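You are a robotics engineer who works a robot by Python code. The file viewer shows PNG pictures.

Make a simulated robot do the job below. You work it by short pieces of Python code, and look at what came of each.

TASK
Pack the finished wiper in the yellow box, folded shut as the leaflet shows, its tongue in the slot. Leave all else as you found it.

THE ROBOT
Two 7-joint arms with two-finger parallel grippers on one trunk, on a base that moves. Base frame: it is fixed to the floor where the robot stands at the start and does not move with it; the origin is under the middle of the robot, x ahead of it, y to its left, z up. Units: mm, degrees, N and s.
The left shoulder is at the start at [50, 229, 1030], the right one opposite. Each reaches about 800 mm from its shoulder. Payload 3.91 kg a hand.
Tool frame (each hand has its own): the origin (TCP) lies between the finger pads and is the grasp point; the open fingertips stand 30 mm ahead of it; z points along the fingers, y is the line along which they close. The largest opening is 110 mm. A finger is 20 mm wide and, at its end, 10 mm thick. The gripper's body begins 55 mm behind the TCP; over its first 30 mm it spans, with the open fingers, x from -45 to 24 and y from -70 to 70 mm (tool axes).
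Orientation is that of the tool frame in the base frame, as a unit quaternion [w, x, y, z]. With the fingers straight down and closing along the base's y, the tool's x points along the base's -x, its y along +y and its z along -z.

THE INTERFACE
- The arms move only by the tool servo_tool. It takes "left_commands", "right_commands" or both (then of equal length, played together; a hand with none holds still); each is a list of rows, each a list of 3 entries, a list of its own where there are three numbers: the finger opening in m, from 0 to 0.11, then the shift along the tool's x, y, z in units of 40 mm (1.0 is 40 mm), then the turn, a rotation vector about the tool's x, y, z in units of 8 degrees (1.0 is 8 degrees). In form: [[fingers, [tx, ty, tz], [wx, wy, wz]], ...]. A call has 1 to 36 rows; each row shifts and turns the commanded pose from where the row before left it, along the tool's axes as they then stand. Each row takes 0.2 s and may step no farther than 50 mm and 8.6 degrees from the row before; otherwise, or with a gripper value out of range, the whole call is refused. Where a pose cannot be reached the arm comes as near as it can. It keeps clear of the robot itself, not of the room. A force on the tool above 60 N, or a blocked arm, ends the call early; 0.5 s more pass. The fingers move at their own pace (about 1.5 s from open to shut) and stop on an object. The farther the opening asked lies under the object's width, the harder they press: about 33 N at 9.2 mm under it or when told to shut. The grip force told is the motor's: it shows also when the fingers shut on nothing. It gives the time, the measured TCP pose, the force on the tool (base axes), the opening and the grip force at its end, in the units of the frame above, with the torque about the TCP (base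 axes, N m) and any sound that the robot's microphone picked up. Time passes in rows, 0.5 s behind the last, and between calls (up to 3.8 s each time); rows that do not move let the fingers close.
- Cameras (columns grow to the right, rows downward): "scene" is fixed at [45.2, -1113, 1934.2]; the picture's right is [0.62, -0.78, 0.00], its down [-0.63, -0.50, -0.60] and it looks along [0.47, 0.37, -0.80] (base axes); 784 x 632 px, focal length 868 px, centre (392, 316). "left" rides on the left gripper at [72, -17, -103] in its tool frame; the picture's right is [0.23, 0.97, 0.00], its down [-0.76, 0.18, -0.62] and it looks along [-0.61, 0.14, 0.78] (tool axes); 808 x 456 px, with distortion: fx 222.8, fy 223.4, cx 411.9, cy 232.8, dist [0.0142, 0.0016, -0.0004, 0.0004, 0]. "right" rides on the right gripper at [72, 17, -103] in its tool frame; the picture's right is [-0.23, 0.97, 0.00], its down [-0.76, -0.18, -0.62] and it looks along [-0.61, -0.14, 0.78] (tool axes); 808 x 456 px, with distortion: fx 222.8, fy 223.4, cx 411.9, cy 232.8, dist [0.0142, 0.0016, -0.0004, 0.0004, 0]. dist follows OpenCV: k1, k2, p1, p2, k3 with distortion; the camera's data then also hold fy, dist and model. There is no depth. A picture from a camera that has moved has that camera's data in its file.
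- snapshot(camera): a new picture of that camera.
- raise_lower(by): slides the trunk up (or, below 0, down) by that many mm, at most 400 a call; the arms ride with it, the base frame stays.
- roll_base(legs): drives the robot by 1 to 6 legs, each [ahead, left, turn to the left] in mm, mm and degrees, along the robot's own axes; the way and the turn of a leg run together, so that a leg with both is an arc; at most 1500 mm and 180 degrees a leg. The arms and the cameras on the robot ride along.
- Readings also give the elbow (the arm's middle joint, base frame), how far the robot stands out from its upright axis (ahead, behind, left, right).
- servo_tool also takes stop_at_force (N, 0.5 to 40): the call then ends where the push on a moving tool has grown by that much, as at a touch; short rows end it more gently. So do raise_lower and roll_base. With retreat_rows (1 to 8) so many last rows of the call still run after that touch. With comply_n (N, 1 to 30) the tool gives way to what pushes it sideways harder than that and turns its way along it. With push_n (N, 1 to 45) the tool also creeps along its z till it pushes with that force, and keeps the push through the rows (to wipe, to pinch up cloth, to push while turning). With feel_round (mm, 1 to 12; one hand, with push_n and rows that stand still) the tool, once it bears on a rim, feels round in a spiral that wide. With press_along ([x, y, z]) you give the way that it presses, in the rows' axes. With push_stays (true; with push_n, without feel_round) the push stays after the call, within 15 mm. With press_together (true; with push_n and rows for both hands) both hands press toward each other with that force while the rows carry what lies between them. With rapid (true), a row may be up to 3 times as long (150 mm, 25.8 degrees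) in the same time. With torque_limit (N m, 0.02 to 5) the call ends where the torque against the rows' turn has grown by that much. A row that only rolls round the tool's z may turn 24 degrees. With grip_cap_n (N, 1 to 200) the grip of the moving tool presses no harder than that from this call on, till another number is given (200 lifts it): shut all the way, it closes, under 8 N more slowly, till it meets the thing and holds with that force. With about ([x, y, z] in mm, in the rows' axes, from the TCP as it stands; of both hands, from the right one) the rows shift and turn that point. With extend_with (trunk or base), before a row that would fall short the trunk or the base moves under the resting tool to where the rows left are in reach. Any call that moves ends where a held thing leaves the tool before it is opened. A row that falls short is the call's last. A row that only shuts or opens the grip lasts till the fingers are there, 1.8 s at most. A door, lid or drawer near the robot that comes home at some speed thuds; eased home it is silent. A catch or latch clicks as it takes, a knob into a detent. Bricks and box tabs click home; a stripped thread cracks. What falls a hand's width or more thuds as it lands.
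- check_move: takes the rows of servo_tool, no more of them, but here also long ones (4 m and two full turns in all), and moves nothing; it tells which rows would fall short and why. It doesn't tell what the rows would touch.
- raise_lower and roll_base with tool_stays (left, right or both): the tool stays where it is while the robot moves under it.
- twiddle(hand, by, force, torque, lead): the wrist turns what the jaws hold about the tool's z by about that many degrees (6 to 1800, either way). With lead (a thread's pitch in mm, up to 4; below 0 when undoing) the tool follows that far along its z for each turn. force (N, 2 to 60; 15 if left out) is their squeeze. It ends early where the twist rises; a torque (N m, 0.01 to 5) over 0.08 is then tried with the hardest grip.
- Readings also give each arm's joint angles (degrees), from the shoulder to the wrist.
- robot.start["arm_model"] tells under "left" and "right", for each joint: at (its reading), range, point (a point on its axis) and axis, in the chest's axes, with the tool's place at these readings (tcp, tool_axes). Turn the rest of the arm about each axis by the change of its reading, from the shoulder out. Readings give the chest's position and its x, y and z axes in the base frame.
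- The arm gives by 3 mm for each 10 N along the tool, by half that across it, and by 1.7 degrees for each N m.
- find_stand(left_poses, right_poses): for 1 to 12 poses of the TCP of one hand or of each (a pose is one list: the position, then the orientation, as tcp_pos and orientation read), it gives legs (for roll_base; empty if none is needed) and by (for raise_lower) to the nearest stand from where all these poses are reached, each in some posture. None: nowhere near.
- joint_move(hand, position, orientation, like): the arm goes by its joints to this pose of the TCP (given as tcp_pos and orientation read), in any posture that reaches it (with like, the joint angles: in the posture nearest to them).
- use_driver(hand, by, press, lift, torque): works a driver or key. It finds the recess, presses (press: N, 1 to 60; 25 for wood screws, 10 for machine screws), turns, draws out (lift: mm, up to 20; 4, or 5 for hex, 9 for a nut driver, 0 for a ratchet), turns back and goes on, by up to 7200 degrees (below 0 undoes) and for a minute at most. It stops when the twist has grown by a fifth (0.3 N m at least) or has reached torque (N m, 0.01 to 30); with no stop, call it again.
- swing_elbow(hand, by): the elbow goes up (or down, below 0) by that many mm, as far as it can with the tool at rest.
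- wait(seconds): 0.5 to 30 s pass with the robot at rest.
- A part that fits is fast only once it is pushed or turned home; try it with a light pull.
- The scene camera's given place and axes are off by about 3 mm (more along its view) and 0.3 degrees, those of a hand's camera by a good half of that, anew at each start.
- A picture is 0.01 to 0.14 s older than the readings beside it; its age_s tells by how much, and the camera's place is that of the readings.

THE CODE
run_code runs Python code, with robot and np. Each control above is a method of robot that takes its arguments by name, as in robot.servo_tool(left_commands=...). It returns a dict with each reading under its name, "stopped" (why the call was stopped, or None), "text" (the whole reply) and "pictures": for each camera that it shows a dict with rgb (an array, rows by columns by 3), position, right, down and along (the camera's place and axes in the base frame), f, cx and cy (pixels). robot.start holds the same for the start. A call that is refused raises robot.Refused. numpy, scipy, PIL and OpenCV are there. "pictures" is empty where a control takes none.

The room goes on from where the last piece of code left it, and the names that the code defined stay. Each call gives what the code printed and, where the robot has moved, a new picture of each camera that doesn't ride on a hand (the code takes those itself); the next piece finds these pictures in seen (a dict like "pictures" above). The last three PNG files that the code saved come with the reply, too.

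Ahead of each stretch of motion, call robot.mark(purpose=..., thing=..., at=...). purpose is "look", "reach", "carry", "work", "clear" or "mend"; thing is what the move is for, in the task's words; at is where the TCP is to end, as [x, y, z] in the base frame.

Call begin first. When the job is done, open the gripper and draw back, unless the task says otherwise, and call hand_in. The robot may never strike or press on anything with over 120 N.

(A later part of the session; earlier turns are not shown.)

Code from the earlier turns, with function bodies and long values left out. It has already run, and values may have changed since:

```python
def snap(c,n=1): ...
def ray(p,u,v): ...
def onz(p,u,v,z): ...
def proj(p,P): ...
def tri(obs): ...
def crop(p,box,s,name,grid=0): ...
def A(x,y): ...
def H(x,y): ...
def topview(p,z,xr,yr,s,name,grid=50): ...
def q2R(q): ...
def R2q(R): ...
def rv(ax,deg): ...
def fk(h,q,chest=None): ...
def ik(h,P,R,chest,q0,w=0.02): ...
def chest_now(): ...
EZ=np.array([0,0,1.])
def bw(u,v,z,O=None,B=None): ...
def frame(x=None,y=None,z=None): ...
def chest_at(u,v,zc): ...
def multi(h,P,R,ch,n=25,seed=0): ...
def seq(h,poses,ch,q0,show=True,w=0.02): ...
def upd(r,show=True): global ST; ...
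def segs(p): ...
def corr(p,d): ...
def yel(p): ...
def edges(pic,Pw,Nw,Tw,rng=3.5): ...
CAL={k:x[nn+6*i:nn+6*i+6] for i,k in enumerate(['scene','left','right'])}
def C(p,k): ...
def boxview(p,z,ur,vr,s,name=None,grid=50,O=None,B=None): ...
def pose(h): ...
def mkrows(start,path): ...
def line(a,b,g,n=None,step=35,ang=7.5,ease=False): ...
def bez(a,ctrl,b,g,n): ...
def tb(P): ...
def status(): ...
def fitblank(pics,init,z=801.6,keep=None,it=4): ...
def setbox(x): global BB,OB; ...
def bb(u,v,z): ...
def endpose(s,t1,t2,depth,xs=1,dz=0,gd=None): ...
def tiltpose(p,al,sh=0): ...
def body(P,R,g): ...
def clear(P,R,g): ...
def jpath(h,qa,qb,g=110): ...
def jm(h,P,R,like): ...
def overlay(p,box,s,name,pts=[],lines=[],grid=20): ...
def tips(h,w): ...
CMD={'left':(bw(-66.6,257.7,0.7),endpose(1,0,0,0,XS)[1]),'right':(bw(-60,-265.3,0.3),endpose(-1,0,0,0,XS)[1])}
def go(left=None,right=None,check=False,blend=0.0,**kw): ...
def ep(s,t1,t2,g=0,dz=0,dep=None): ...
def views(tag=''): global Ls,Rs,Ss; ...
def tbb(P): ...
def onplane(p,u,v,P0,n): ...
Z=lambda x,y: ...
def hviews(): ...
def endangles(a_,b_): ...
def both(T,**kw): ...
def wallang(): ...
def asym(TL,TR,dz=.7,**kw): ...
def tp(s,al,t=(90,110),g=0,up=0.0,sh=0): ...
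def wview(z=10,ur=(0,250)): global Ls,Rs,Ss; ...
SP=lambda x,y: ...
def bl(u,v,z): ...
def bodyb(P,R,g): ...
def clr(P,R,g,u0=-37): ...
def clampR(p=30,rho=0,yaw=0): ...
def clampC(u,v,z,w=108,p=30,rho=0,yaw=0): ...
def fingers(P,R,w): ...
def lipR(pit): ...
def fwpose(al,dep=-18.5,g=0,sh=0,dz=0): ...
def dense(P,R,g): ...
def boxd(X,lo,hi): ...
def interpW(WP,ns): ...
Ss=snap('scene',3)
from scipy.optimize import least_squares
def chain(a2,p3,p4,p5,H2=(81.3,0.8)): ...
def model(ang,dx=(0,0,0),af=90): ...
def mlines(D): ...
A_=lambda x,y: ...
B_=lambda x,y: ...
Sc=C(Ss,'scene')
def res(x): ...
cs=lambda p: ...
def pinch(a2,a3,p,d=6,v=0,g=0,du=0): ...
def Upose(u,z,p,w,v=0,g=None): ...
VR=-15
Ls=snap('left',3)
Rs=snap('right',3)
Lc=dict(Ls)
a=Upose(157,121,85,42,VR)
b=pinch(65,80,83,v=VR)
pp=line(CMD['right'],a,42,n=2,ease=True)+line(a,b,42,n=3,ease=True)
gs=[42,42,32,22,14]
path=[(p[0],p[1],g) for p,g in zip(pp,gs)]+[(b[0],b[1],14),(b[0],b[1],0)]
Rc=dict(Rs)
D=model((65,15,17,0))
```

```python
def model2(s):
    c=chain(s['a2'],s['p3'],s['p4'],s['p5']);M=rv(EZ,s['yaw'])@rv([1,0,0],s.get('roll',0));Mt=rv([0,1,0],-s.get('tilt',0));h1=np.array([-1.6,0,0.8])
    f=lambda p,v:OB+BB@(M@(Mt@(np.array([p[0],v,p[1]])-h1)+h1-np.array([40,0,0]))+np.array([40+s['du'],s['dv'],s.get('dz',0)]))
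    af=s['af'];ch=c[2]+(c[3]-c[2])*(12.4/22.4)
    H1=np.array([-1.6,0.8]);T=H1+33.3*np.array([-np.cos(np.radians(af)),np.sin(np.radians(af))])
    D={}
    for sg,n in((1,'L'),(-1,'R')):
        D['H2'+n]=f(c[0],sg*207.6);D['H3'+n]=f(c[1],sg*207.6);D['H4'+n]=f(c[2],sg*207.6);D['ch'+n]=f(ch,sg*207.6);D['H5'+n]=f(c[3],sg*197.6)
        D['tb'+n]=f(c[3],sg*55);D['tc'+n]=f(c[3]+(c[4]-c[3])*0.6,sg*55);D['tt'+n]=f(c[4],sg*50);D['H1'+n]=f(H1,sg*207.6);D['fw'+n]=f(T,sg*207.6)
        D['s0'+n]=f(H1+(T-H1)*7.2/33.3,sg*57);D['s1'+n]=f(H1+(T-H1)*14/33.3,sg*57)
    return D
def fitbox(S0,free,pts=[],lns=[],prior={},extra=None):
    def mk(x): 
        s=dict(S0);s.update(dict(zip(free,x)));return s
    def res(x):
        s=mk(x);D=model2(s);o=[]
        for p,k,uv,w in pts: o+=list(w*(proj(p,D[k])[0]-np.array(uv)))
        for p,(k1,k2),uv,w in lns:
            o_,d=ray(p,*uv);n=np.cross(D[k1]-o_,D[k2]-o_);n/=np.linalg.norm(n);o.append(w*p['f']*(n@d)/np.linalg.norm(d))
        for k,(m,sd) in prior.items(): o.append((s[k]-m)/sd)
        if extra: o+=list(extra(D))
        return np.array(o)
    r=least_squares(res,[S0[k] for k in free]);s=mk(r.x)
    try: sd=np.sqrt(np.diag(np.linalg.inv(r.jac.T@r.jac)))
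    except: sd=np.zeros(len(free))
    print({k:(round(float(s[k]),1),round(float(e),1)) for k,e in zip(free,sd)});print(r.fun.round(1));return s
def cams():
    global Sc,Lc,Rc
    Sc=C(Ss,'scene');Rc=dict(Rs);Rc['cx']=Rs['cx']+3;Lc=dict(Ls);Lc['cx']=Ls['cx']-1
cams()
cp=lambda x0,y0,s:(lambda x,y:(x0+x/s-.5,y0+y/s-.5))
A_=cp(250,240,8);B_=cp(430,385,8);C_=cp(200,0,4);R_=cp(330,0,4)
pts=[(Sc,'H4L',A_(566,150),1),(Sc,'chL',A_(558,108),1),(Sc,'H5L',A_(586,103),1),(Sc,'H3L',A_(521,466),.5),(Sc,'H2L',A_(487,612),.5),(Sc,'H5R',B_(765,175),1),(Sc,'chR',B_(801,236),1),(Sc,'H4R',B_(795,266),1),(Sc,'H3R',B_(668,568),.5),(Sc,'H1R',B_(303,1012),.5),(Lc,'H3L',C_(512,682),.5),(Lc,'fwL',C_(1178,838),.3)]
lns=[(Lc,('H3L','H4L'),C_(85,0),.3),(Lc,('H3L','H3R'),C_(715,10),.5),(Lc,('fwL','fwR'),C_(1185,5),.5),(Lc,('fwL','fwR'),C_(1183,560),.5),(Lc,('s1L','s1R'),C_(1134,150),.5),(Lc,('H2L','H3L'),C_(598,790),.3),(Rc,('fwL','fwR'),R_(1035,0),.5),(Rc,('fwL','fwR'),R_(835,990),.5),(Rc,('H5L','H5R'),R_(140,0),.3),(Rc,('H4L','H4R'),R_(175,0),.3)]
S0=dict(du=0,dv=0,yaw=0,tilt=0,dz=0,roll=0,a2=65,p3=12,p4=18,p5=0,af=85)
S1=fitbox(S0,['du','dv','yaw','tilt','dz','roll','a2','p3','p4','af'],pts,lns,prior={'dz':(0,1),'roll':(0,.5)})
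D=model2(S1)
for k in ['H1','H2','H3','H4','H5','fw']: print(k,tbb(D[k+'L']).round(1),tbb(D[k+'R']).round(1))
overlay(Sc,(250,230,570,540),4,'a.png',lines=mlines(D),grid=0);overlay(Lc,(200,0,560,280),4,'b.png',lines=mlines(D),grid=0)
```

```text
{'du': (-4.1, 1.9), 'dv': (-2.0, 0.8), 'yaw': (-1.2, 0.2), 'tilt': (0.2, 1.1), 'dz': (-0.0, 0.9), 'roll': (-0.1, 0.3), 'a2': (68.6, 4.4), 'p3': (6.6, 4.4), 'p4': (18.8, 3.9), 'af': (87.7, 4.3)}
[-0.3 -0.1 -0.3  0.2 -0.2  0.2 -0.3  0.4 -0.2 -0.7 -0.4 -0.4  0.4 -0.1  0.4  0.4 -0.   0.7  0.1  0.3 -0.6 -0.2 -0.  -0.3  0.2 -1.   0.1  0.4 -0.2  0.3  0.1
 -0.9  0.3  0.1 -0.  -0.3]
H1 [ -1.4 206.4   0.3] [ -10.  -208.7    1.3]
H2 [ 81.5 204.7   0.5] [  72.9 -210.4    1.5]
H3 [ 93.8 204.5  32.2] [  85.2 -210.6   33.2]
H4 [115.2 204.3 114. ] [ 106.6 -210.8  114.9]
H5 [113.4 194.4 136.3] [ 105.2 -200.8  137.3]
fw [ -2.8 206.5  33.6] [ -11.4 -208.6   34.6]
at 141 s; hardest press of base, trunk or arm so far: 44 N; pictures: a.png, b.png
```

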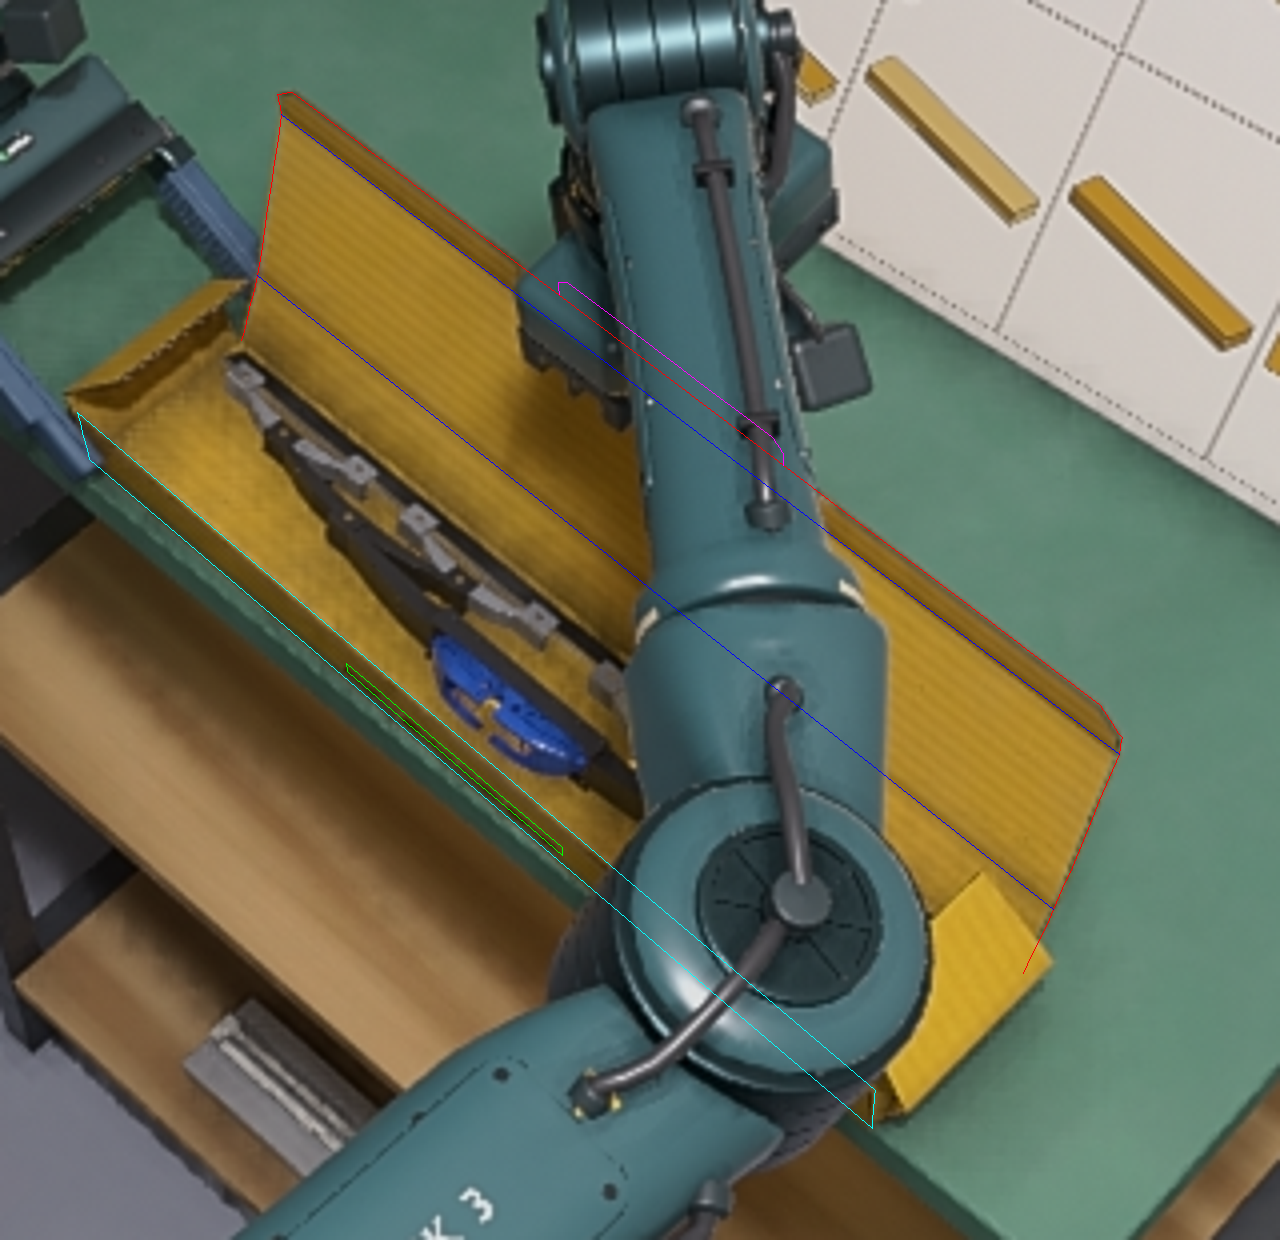

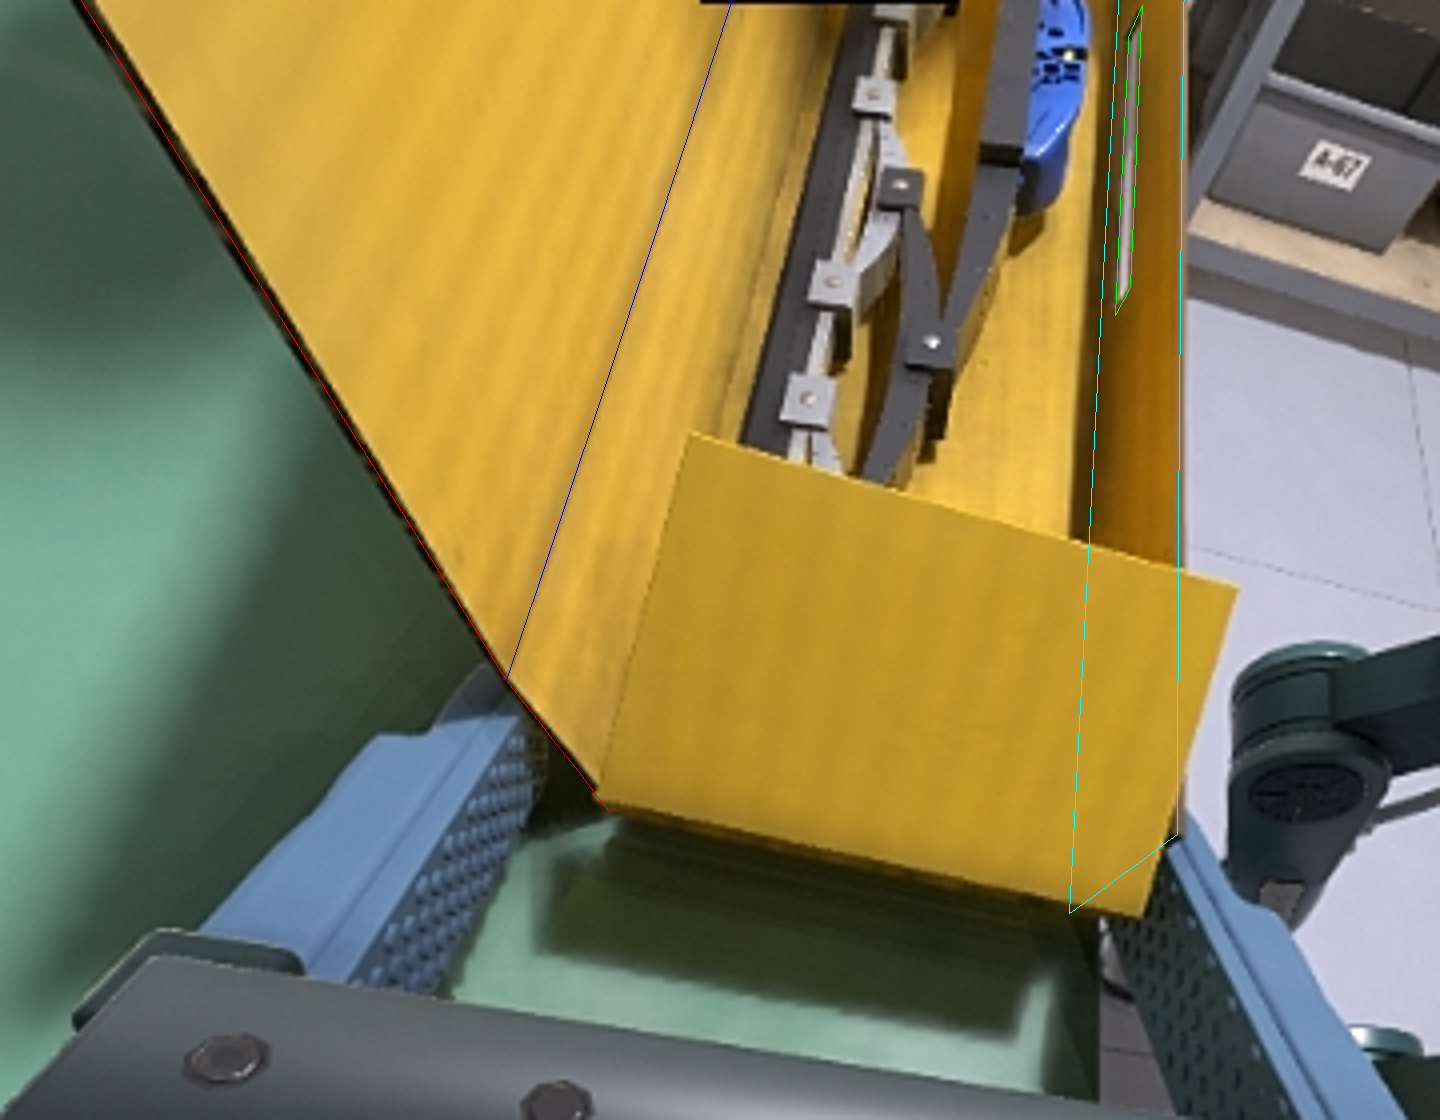

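```python
DD=9.6
print(tbb(pinch(68.6,75.2,82.7,DD,VR,du=-4.3)[0]),tbb(CMD['right'][0]))
K=np.array([(68.6,75.2,82.7,-4.3),(68,85,70,-2.5),(67,97,56,-1),(66,110,42,0),(66,122,29,0),(67,133,22,0)])
def interpK(K,n=2):
    return [a+(b-a)*t for a,b in zip(K[:-1],K[1:]) for t in np.arange(1,n+1)/n]
path=[pinch(k[0],k[1],k[2],DD,VR,0,k[3]) for k in interpK(K)]
rest=[pinch(k[0],k[1],k[2],DD,VR,0,k[3]) for k in interpK(np.array([K[-1],(74,143,20,0),(80,153,20,0),(86,165,20,0),(89,176,20,0)]),1)]
r=go(right=path+rest,check=True)
if 'every row' in r['text']:
    robot.mark(purpose='work',thing='lid of the yellow box',at=list(path[-1][0]))
    r=go(right=path,stop_at_force=15)
    views()
```

```text
[105.96 -15.   153.43] [107.32 -14.87 153.5 ]
every row is in reach
stopped: None t 146.1
['hardest press of base, trunk or arm so far: 44 N']
right meas-cmd [-0.3 -0.3 -2.2] [ 0.2 -0.2  0.5]
left uvz [ 23.7 216.7  24.5] F [-0.3 -0.8  0.2] M [0.02 0.07 0.01] w 96.9 g 2.5 q [  86.   36. -141.   58. -164.  -62.   52.] x [ 0.01 -0.5   0.86] z [ 0.01 -0.86 -0.5 ]
right uvz [-19.5 -21.4 106.5] F [-0.9  1.3  2.9] M [ 0.1  -0.03  0.07] w 1.3 g 33.7 q [  67.   20. -103.  112.   -6.  -92.   12.] x [ 0.02 -1.   -0.  ] z [ 0.93  0.02 -0.37]
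at 146 s; hardest press of base, trunk or arm so far: 44 N; pictures: scene, h.png, s.png
```

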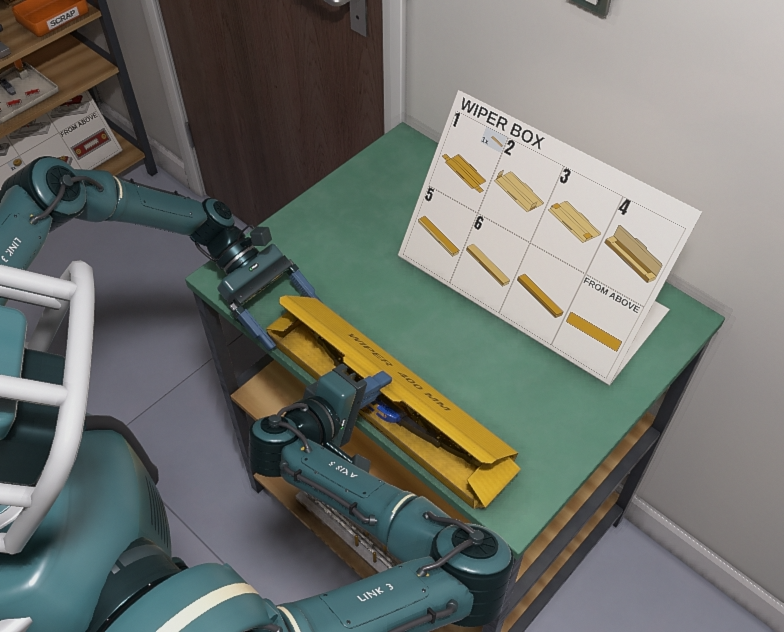

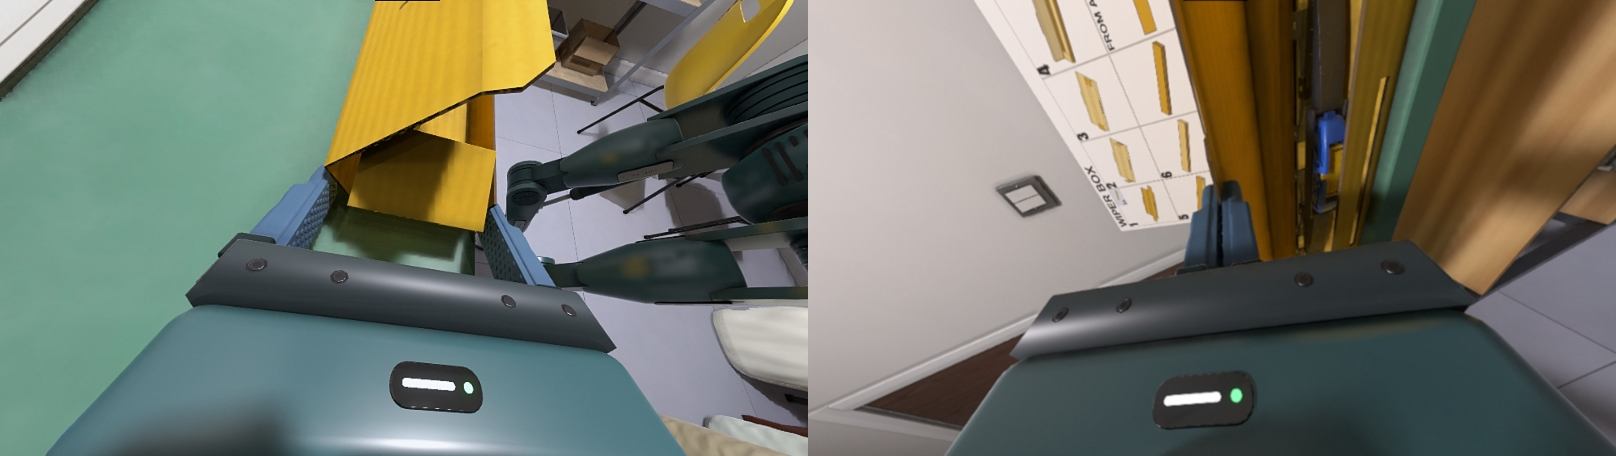

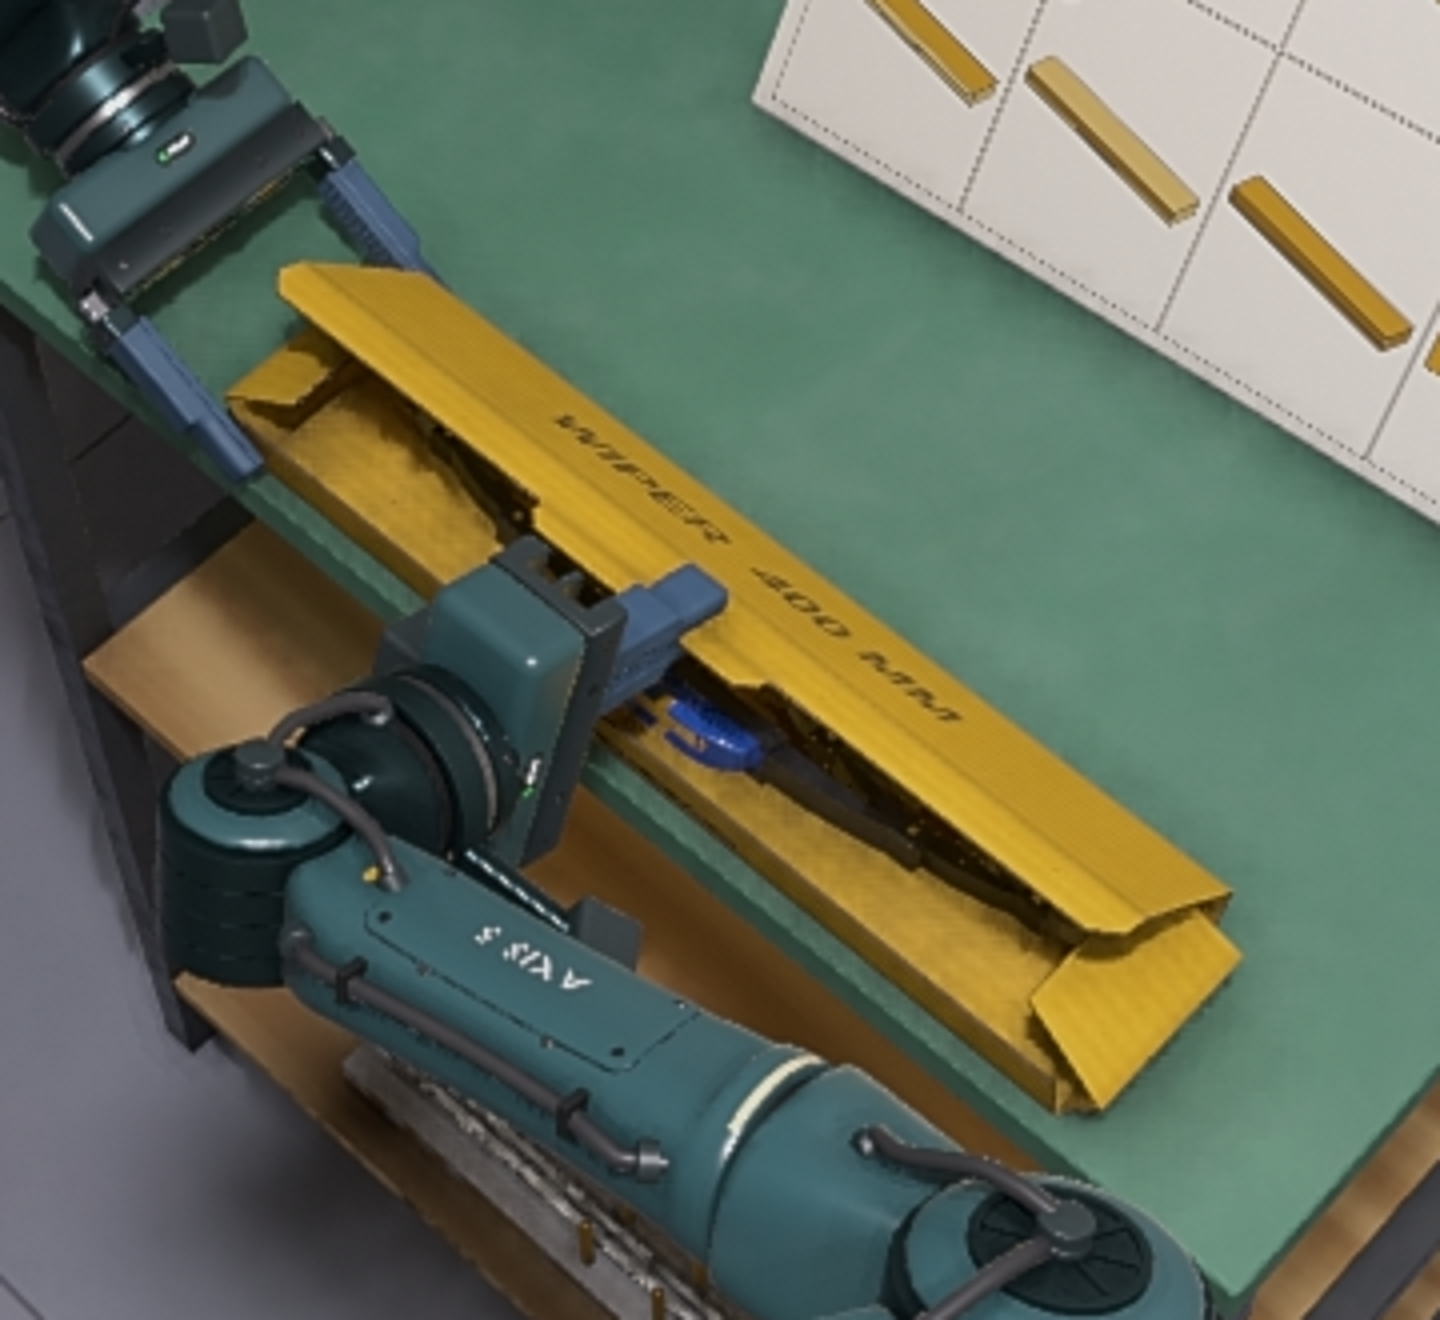

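```python
crop(Ss,(250,270,350,370),10,'a.png');crop(Ss,(450,430,550,530),10,'b.png');crop(Ls,(300,0,580,260),4,'c.png')
```

```text
at 146 s; hardest press of base, trunk or arm so far: 44 N; pictures: a.png, b.png, c.png
```

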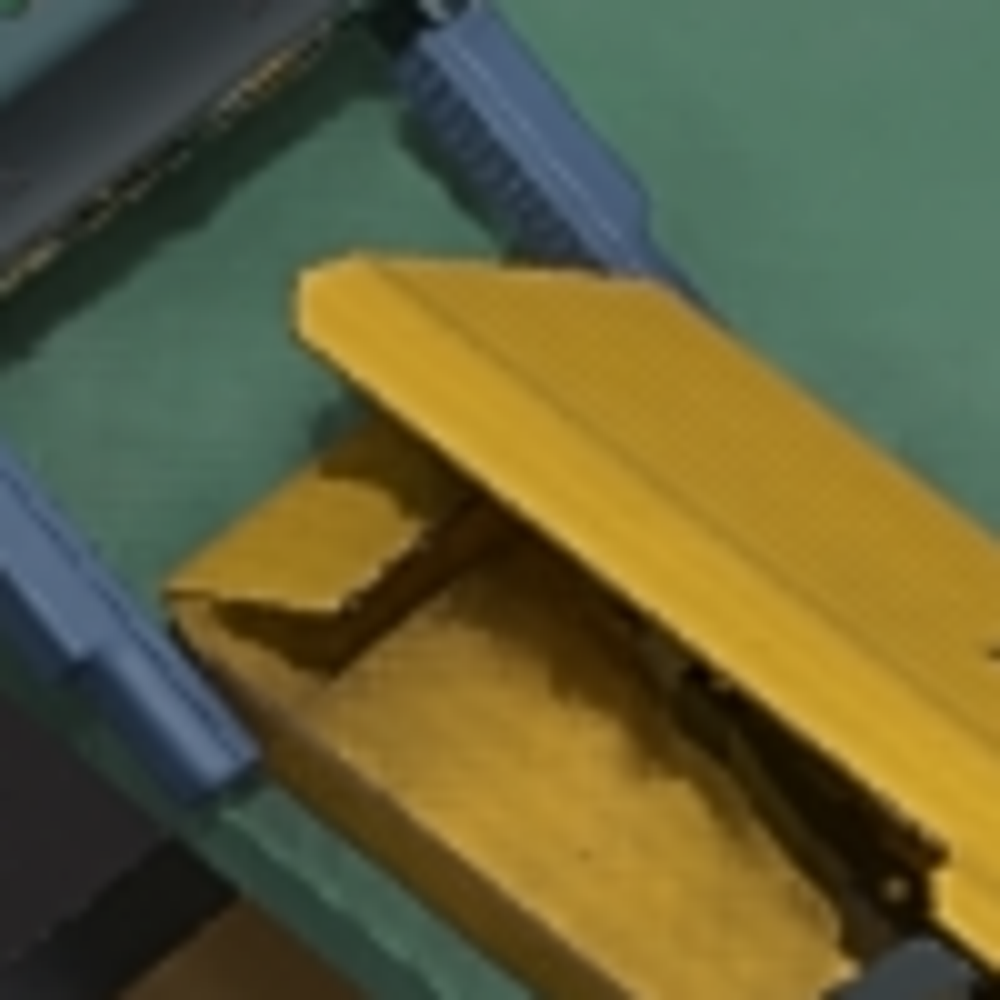

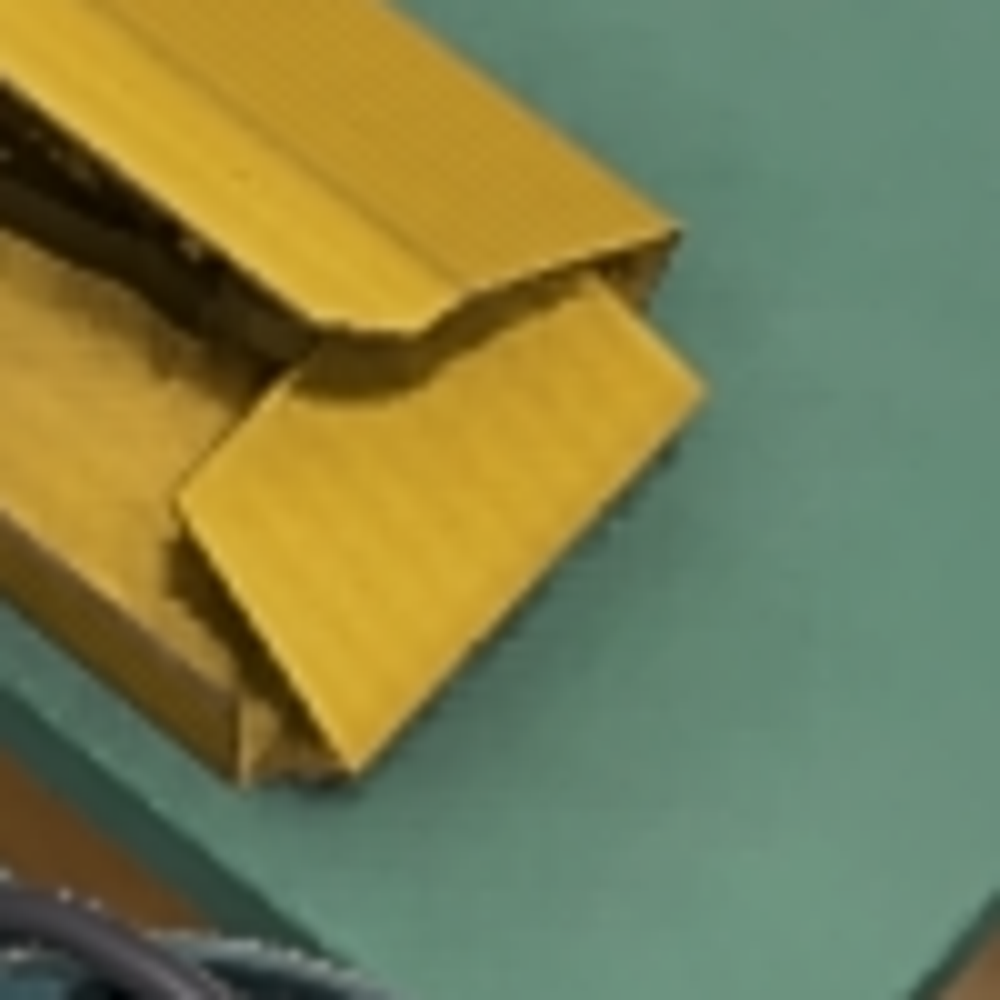

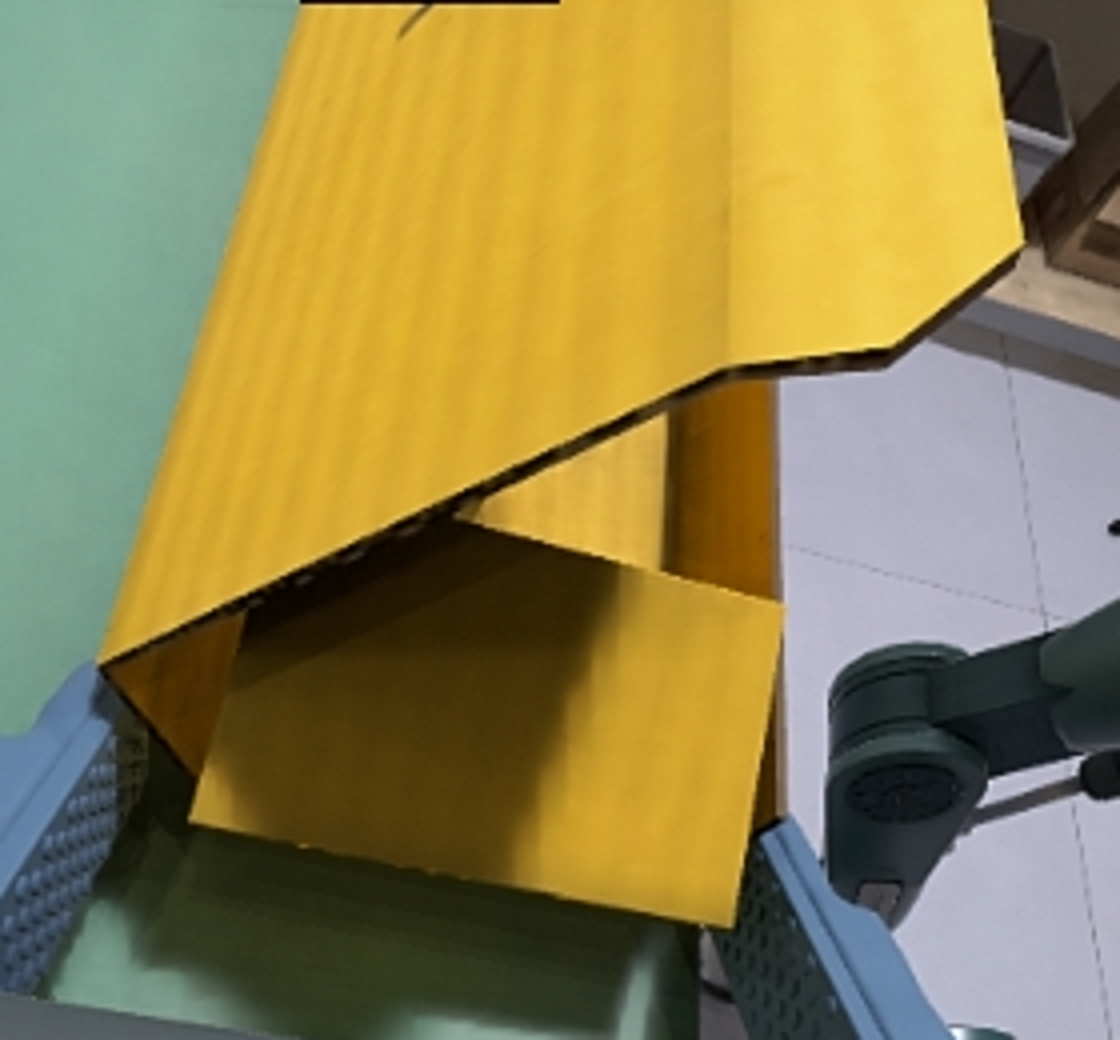

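```python
_m2=model2
def model2(s):
    D=_m2(s)
    M=rv(EZ,s['yaw'])@rv([1,0,0],s.get('roll',0));Mt=rv([0,1,0],-s.get('tilt',0));h1=np.array([-1.6,0,0.8])
    f=lambda u,v,z:OB+BB@(M@(Mt@(np.array([u,v,z])-h1)+h1-np.array([40,0,0]))+np.array([40+s['du'],s['dv'],s.get('dz',0)]))
    for sg,n in((1,'L'),(-1,'R')):
        e=s.get('e'+n,90);d=s.get('d'+n,90);c,si=cs(e);c2,s2=cs(e+d)
        v1=206.8+32*c;z1=0.8+32*si;v2=v1+45*c2;z2=z1+45*s2
        D['e0f'+n]=f(0,sg*206.8,.8);D['e0b'+n]=f(79.7,sg*206.8,.8);D['Hdf'+n]=f(0,sg*v1,z1);D['Hdb'+n]=f(79.7,sg*v1,z1);D['ftf'+n]=f(5,sg*v2,z2);D['ftb'+n]=f(74.7,sg*v2,z2)
    return D
def mlines2(D):
    o=mlines(D)
    for n in 'LR': o+=[([D[k+n] for k in('e0f','Hdf','ftf','ftb','Hdb','e0b')],(255,255,255)),([D['Hdf'+n],D['Hdb'+n]],(255,255,255))]
    return o
cams();A_=cp(250,270,10);B_=cp(450,430,10);C_=cp(300,0,4)
pts=[(Sc,'H4L',A_(358,252),1),(Sc,'chL',A_(300,272),1),(Sc,'H5L',A_(298,330),1),(Sc,'H3L',A_(662,282),1),(Sc,'HdfL',A_(165,590),1),(Sc,'ftfL',A_(342,610),1),
(Sc,'H5R',B_(318,324),1),(Sc,'chR',B_(418,334),1),(Sc,'H4R',B_(468,294),1),(Sc,'H3R',B_(684,232),1),(Sc,'H1R',B_(243,788),1),(Sc,'fwR',B_(243,700),.5),(Sc,'HdbR',B_(710,392),1),(Sc,'HdfR',B_(355,775),1),(Sc,'ftfR',B_(180,497),1),
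(Lc,'H3L',C_(102,666),.5),(Lc,'H4L',C_(727,374),.4),(Lc,'chL',C_(888,358),.4),(Lc,'H5L',C_(1020,255),.4),(Lc,'fwL',C_(783,820),.5),(Lc,'HdbL',C_(190,822),.5),(Lc,'HdfL',C_(733,927),.5),(Lc,'ftfL',C_(783,604),.5)]
lns=[(Lc,('H3L','H3R'),C_(303,0),.5),(Lc,('fwL','fwR'),C_(778,400),.5),(Lc,('H4L','H4R'),C_(730,10),.3),(Lc,('H5L','H5R'),C_(988,5),.3)]
S0=dict(S1);S0.update(p3=66,p4=25,eL=72,dL=80,eR=60,dR=90)
S2=fitbox(S0,['du','dv','yaw','tilt','dz','roll','a2','p3','p4','af','eL','dL','eR','dR'],pts,lns,prior={'dz':(0,1),'roll':(0,.5)})
D=model2(S2)
for k in ['H1','H2','H3','H4','H5','fw','Hdf','ftb']: print(k,tbb(D[k+'L']).round(1),tbb(D[k+'R']).round(1))
print(fingers(*pose('right'),1.3))
overlay(Sc,(250,270,570,540),4,'a.png',lines=mlines2(D),grid=0);overlay(Lc,(300,0,580,260),4,'b.png',lines=mlines2(D),grid=0)
```

```text
{'du': (1.3, 0.6), 'dv': (-4.5, 0.6), 'yaw': (-0.2, 0.1), 'tilt': (-0.0, 0.6), 'dz': (0.7, 0.8), 'roll': (-0.2, 0.2), 'a2': (67.5, 1.4), 'p3': (65.4, 1.6), 'p4': (25.9, 2.6), 'af': (84.5, 2.1), 'eL': (58.8, 1.3), 'dL': (89.4, 2.3), 'eR': (57.0, 1.8), 'dR': (89.3, 5.1)}
[ 0.3  0.   0.2  0.6  0.1  0.3 -0.   0.4  0.1  0.2 -0.5  0.7  0.1  0.   0.2  0.3  0.3  0.2  0.3  0.3 -0.2  0.1 -0.   0.1  0.3 -0.2 -0.  -0.1  0.   0.1 -0.9
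  1.5 -0.5 -0.3  0.4 -0.1  0.6  0.1 -0.   0.4 -1.1 -0.4 -0.   0.3  0.5  0.1 -0.3  0.2  0.1  0.1  0.7 -0.3]
H1 [  0.3 203.2   0.8] [  -0.9 -212.     2.1]
H2 [ 83.2 202.9   0.8] [  82.  -212.3    2.1]
H3 [ 96.2 203.   32.2] [  95.1 -212.2   33.5]
H4 [ 38.6 203.3  94.1] [  37.5 -211.9   95.3]
H5 [ 17.7 193.4 102.2] [  16.6 -201.8  103.4]
fw [ -2.9 203.3  34. ] [  -4.  -211.9   35.2]
Hdf [  1.9 219.   28.2] [   0.7 -228.6   29. ]
ftb [ 76.5 180.6  52. ] [  75.5 -191.2   53.8]
[array([[ 28., -25.,  96.],
       [ 28.,  -5.,  96.],
       [ 32.,  -5., 105.]]), array([[ 28., -25.,  95.],
       [ 27.,  -5.,  95.],
       [ 24.,  -5.,  86.]])]
at 146 s; hardest press of base, trunk or arm so far: 44 N; pictures: a.png, b.png
```

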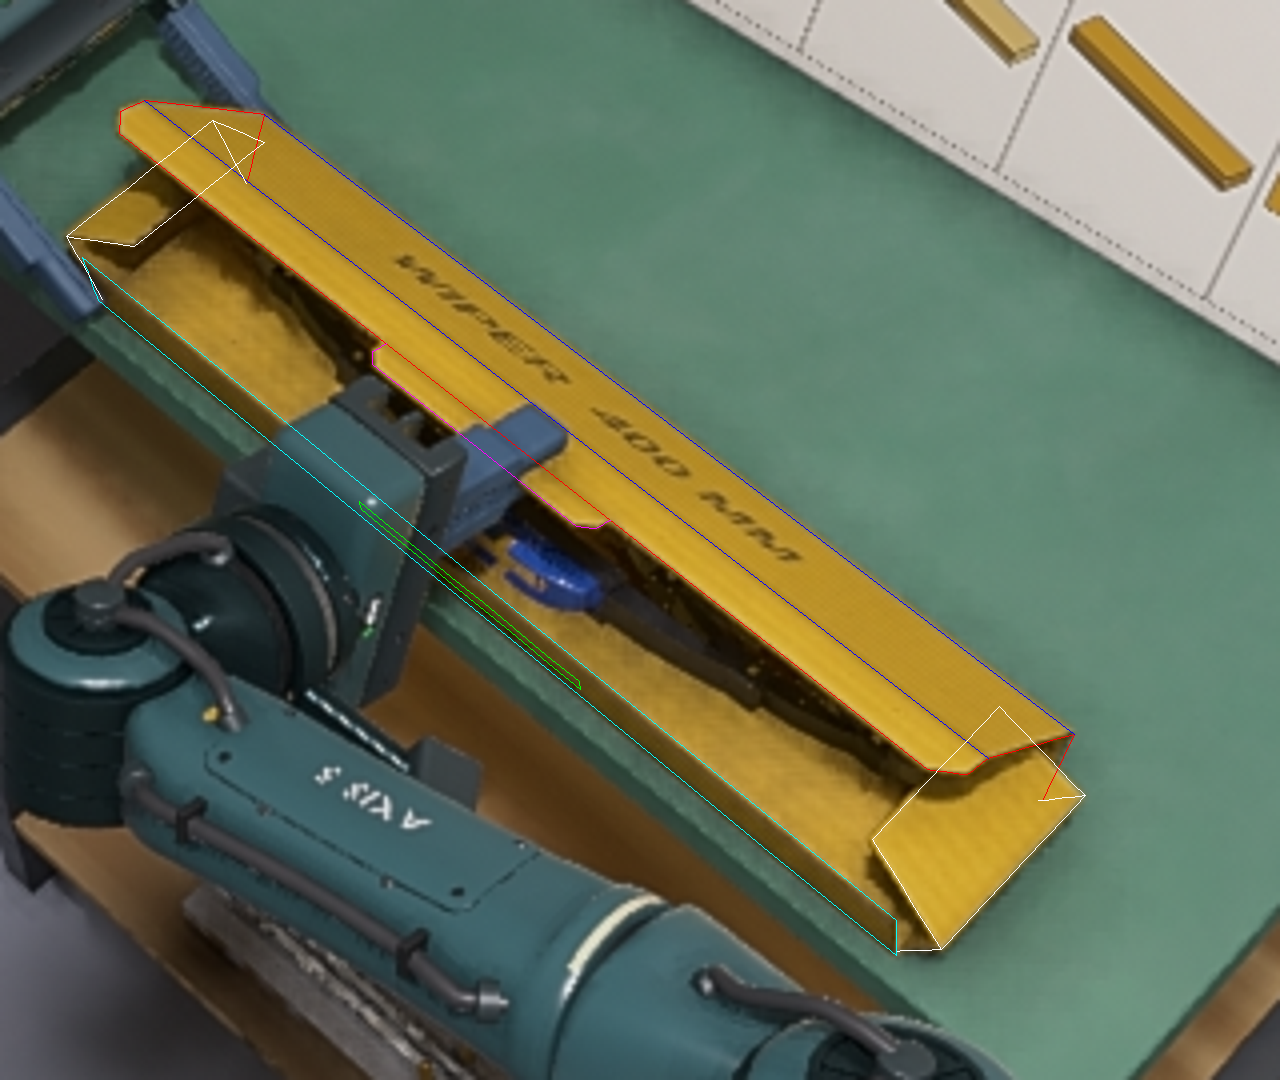

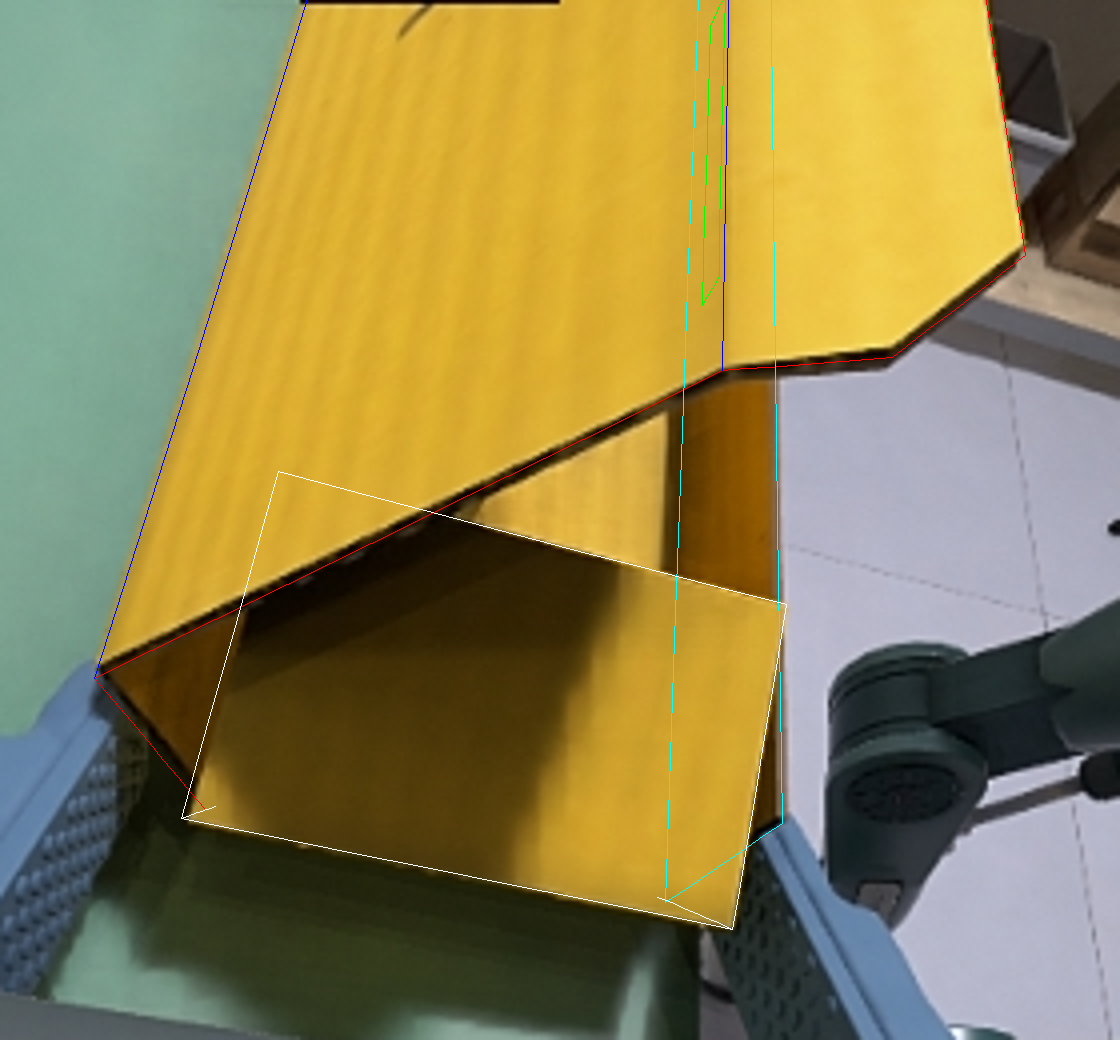

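```python
def rebase(s):
    global OB,BB
    M=rv(EZ,s['yaw']);O=OB+BB@(M@np.array([-40,0,0])+np.array([40+s['du'],s['dv'],0]));OB=O;BB=M@BB
    s=dict(s);s.update(du=0,dv=0,yaw=0);return s
S2=rebase(S2)
print(fingers(*pose('left'),96.9),tbb(pose('right')[0]).round(1),tbb(CMD['right'][0]).round(1))
VR=float(tbb(pose('right')[0])[1]);DD=10
print(tbb(pinch(67.5,133.5,22,DD,VR)[0]).round(1))
K=np.array([(67.5,133.5,22),(69,145,20),(71,157,20),(74,166,20),(82,171,20),(89,174,20)])
pr=[pinch(k[0],k[1],k[2],DD,VR) for k in interpK(K)]
wl=[(92,195,18.3,96),(92,193.5,18.5,96),(92,192,18.5,96),(91.8,190.5,18.5,96),(91.8,190,18.5,96),(91.8,190,18.5,96),(88.3,190,18.5,92),(88.3,190,18.5,92),(85.3,190,18.5,88.5),(82.5,190,18.5,85)]
pl=[clampC(u,v,z,w=w) for u,v,z,w in wl]
r=go(left=pl,right=pr,check=True)
if 'every row' in r['text']:
    robot.mark(purpose='work',thing='lid of the yellow box',at=list(pr[-1][0]))
    r=go(left=pl,right=pr,stop_at_force=15)
    views()
```

```text
[array([[ 92., 196.,  18.],
       [ 92., 206.,   0.],
       [102., 206.,   0.]]), array([[ -5., 196.,  18.],
       [ -5., 206.,   1.],
       [-15., 206.,   1.]])] [ -1.4 -10.8 106.5] [ -1.  -10.6 108.7]
[ -0.9 -10.8 108.5]
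every row is in reach
stopped: stopped in row 10 (left hand): the held thing left the tool; the commanded pose is now the measured one t 150.0
['hardest press of base, trunk or arm so far: 44 N']
left meas-cmd [0. 0. 0.] [0. 0. 0.]
right meas-cmd [0. 0. 0.] [0. 0. 0.]
left uvz [ 19.3 210.5  25.7] F [-2.6  0.5  0.3] M [0. 0. 0.] w 87.9 g 1.8 q [  86.   37. -140.   60. -164.  -61.   51.] x [ 0.   -0.5   0.87] z [ 0.01 -0.87 -0.5 ]
right uvz [-58.8 -23.8  57.7] F [0.9 1.7 2.3] M [-0.04 -0.21 -0.12] w 1.4 g 32.1 q [  61.   18. -110.  110.  -16.  -96.   18.] x [ 0.01 -1.   -0.01] z [ 0.94  0.02 -0.33]
at 150 s; hardest press of base, trunk or arm so far: 44 N; pictures: scene, h.png, s.png
```

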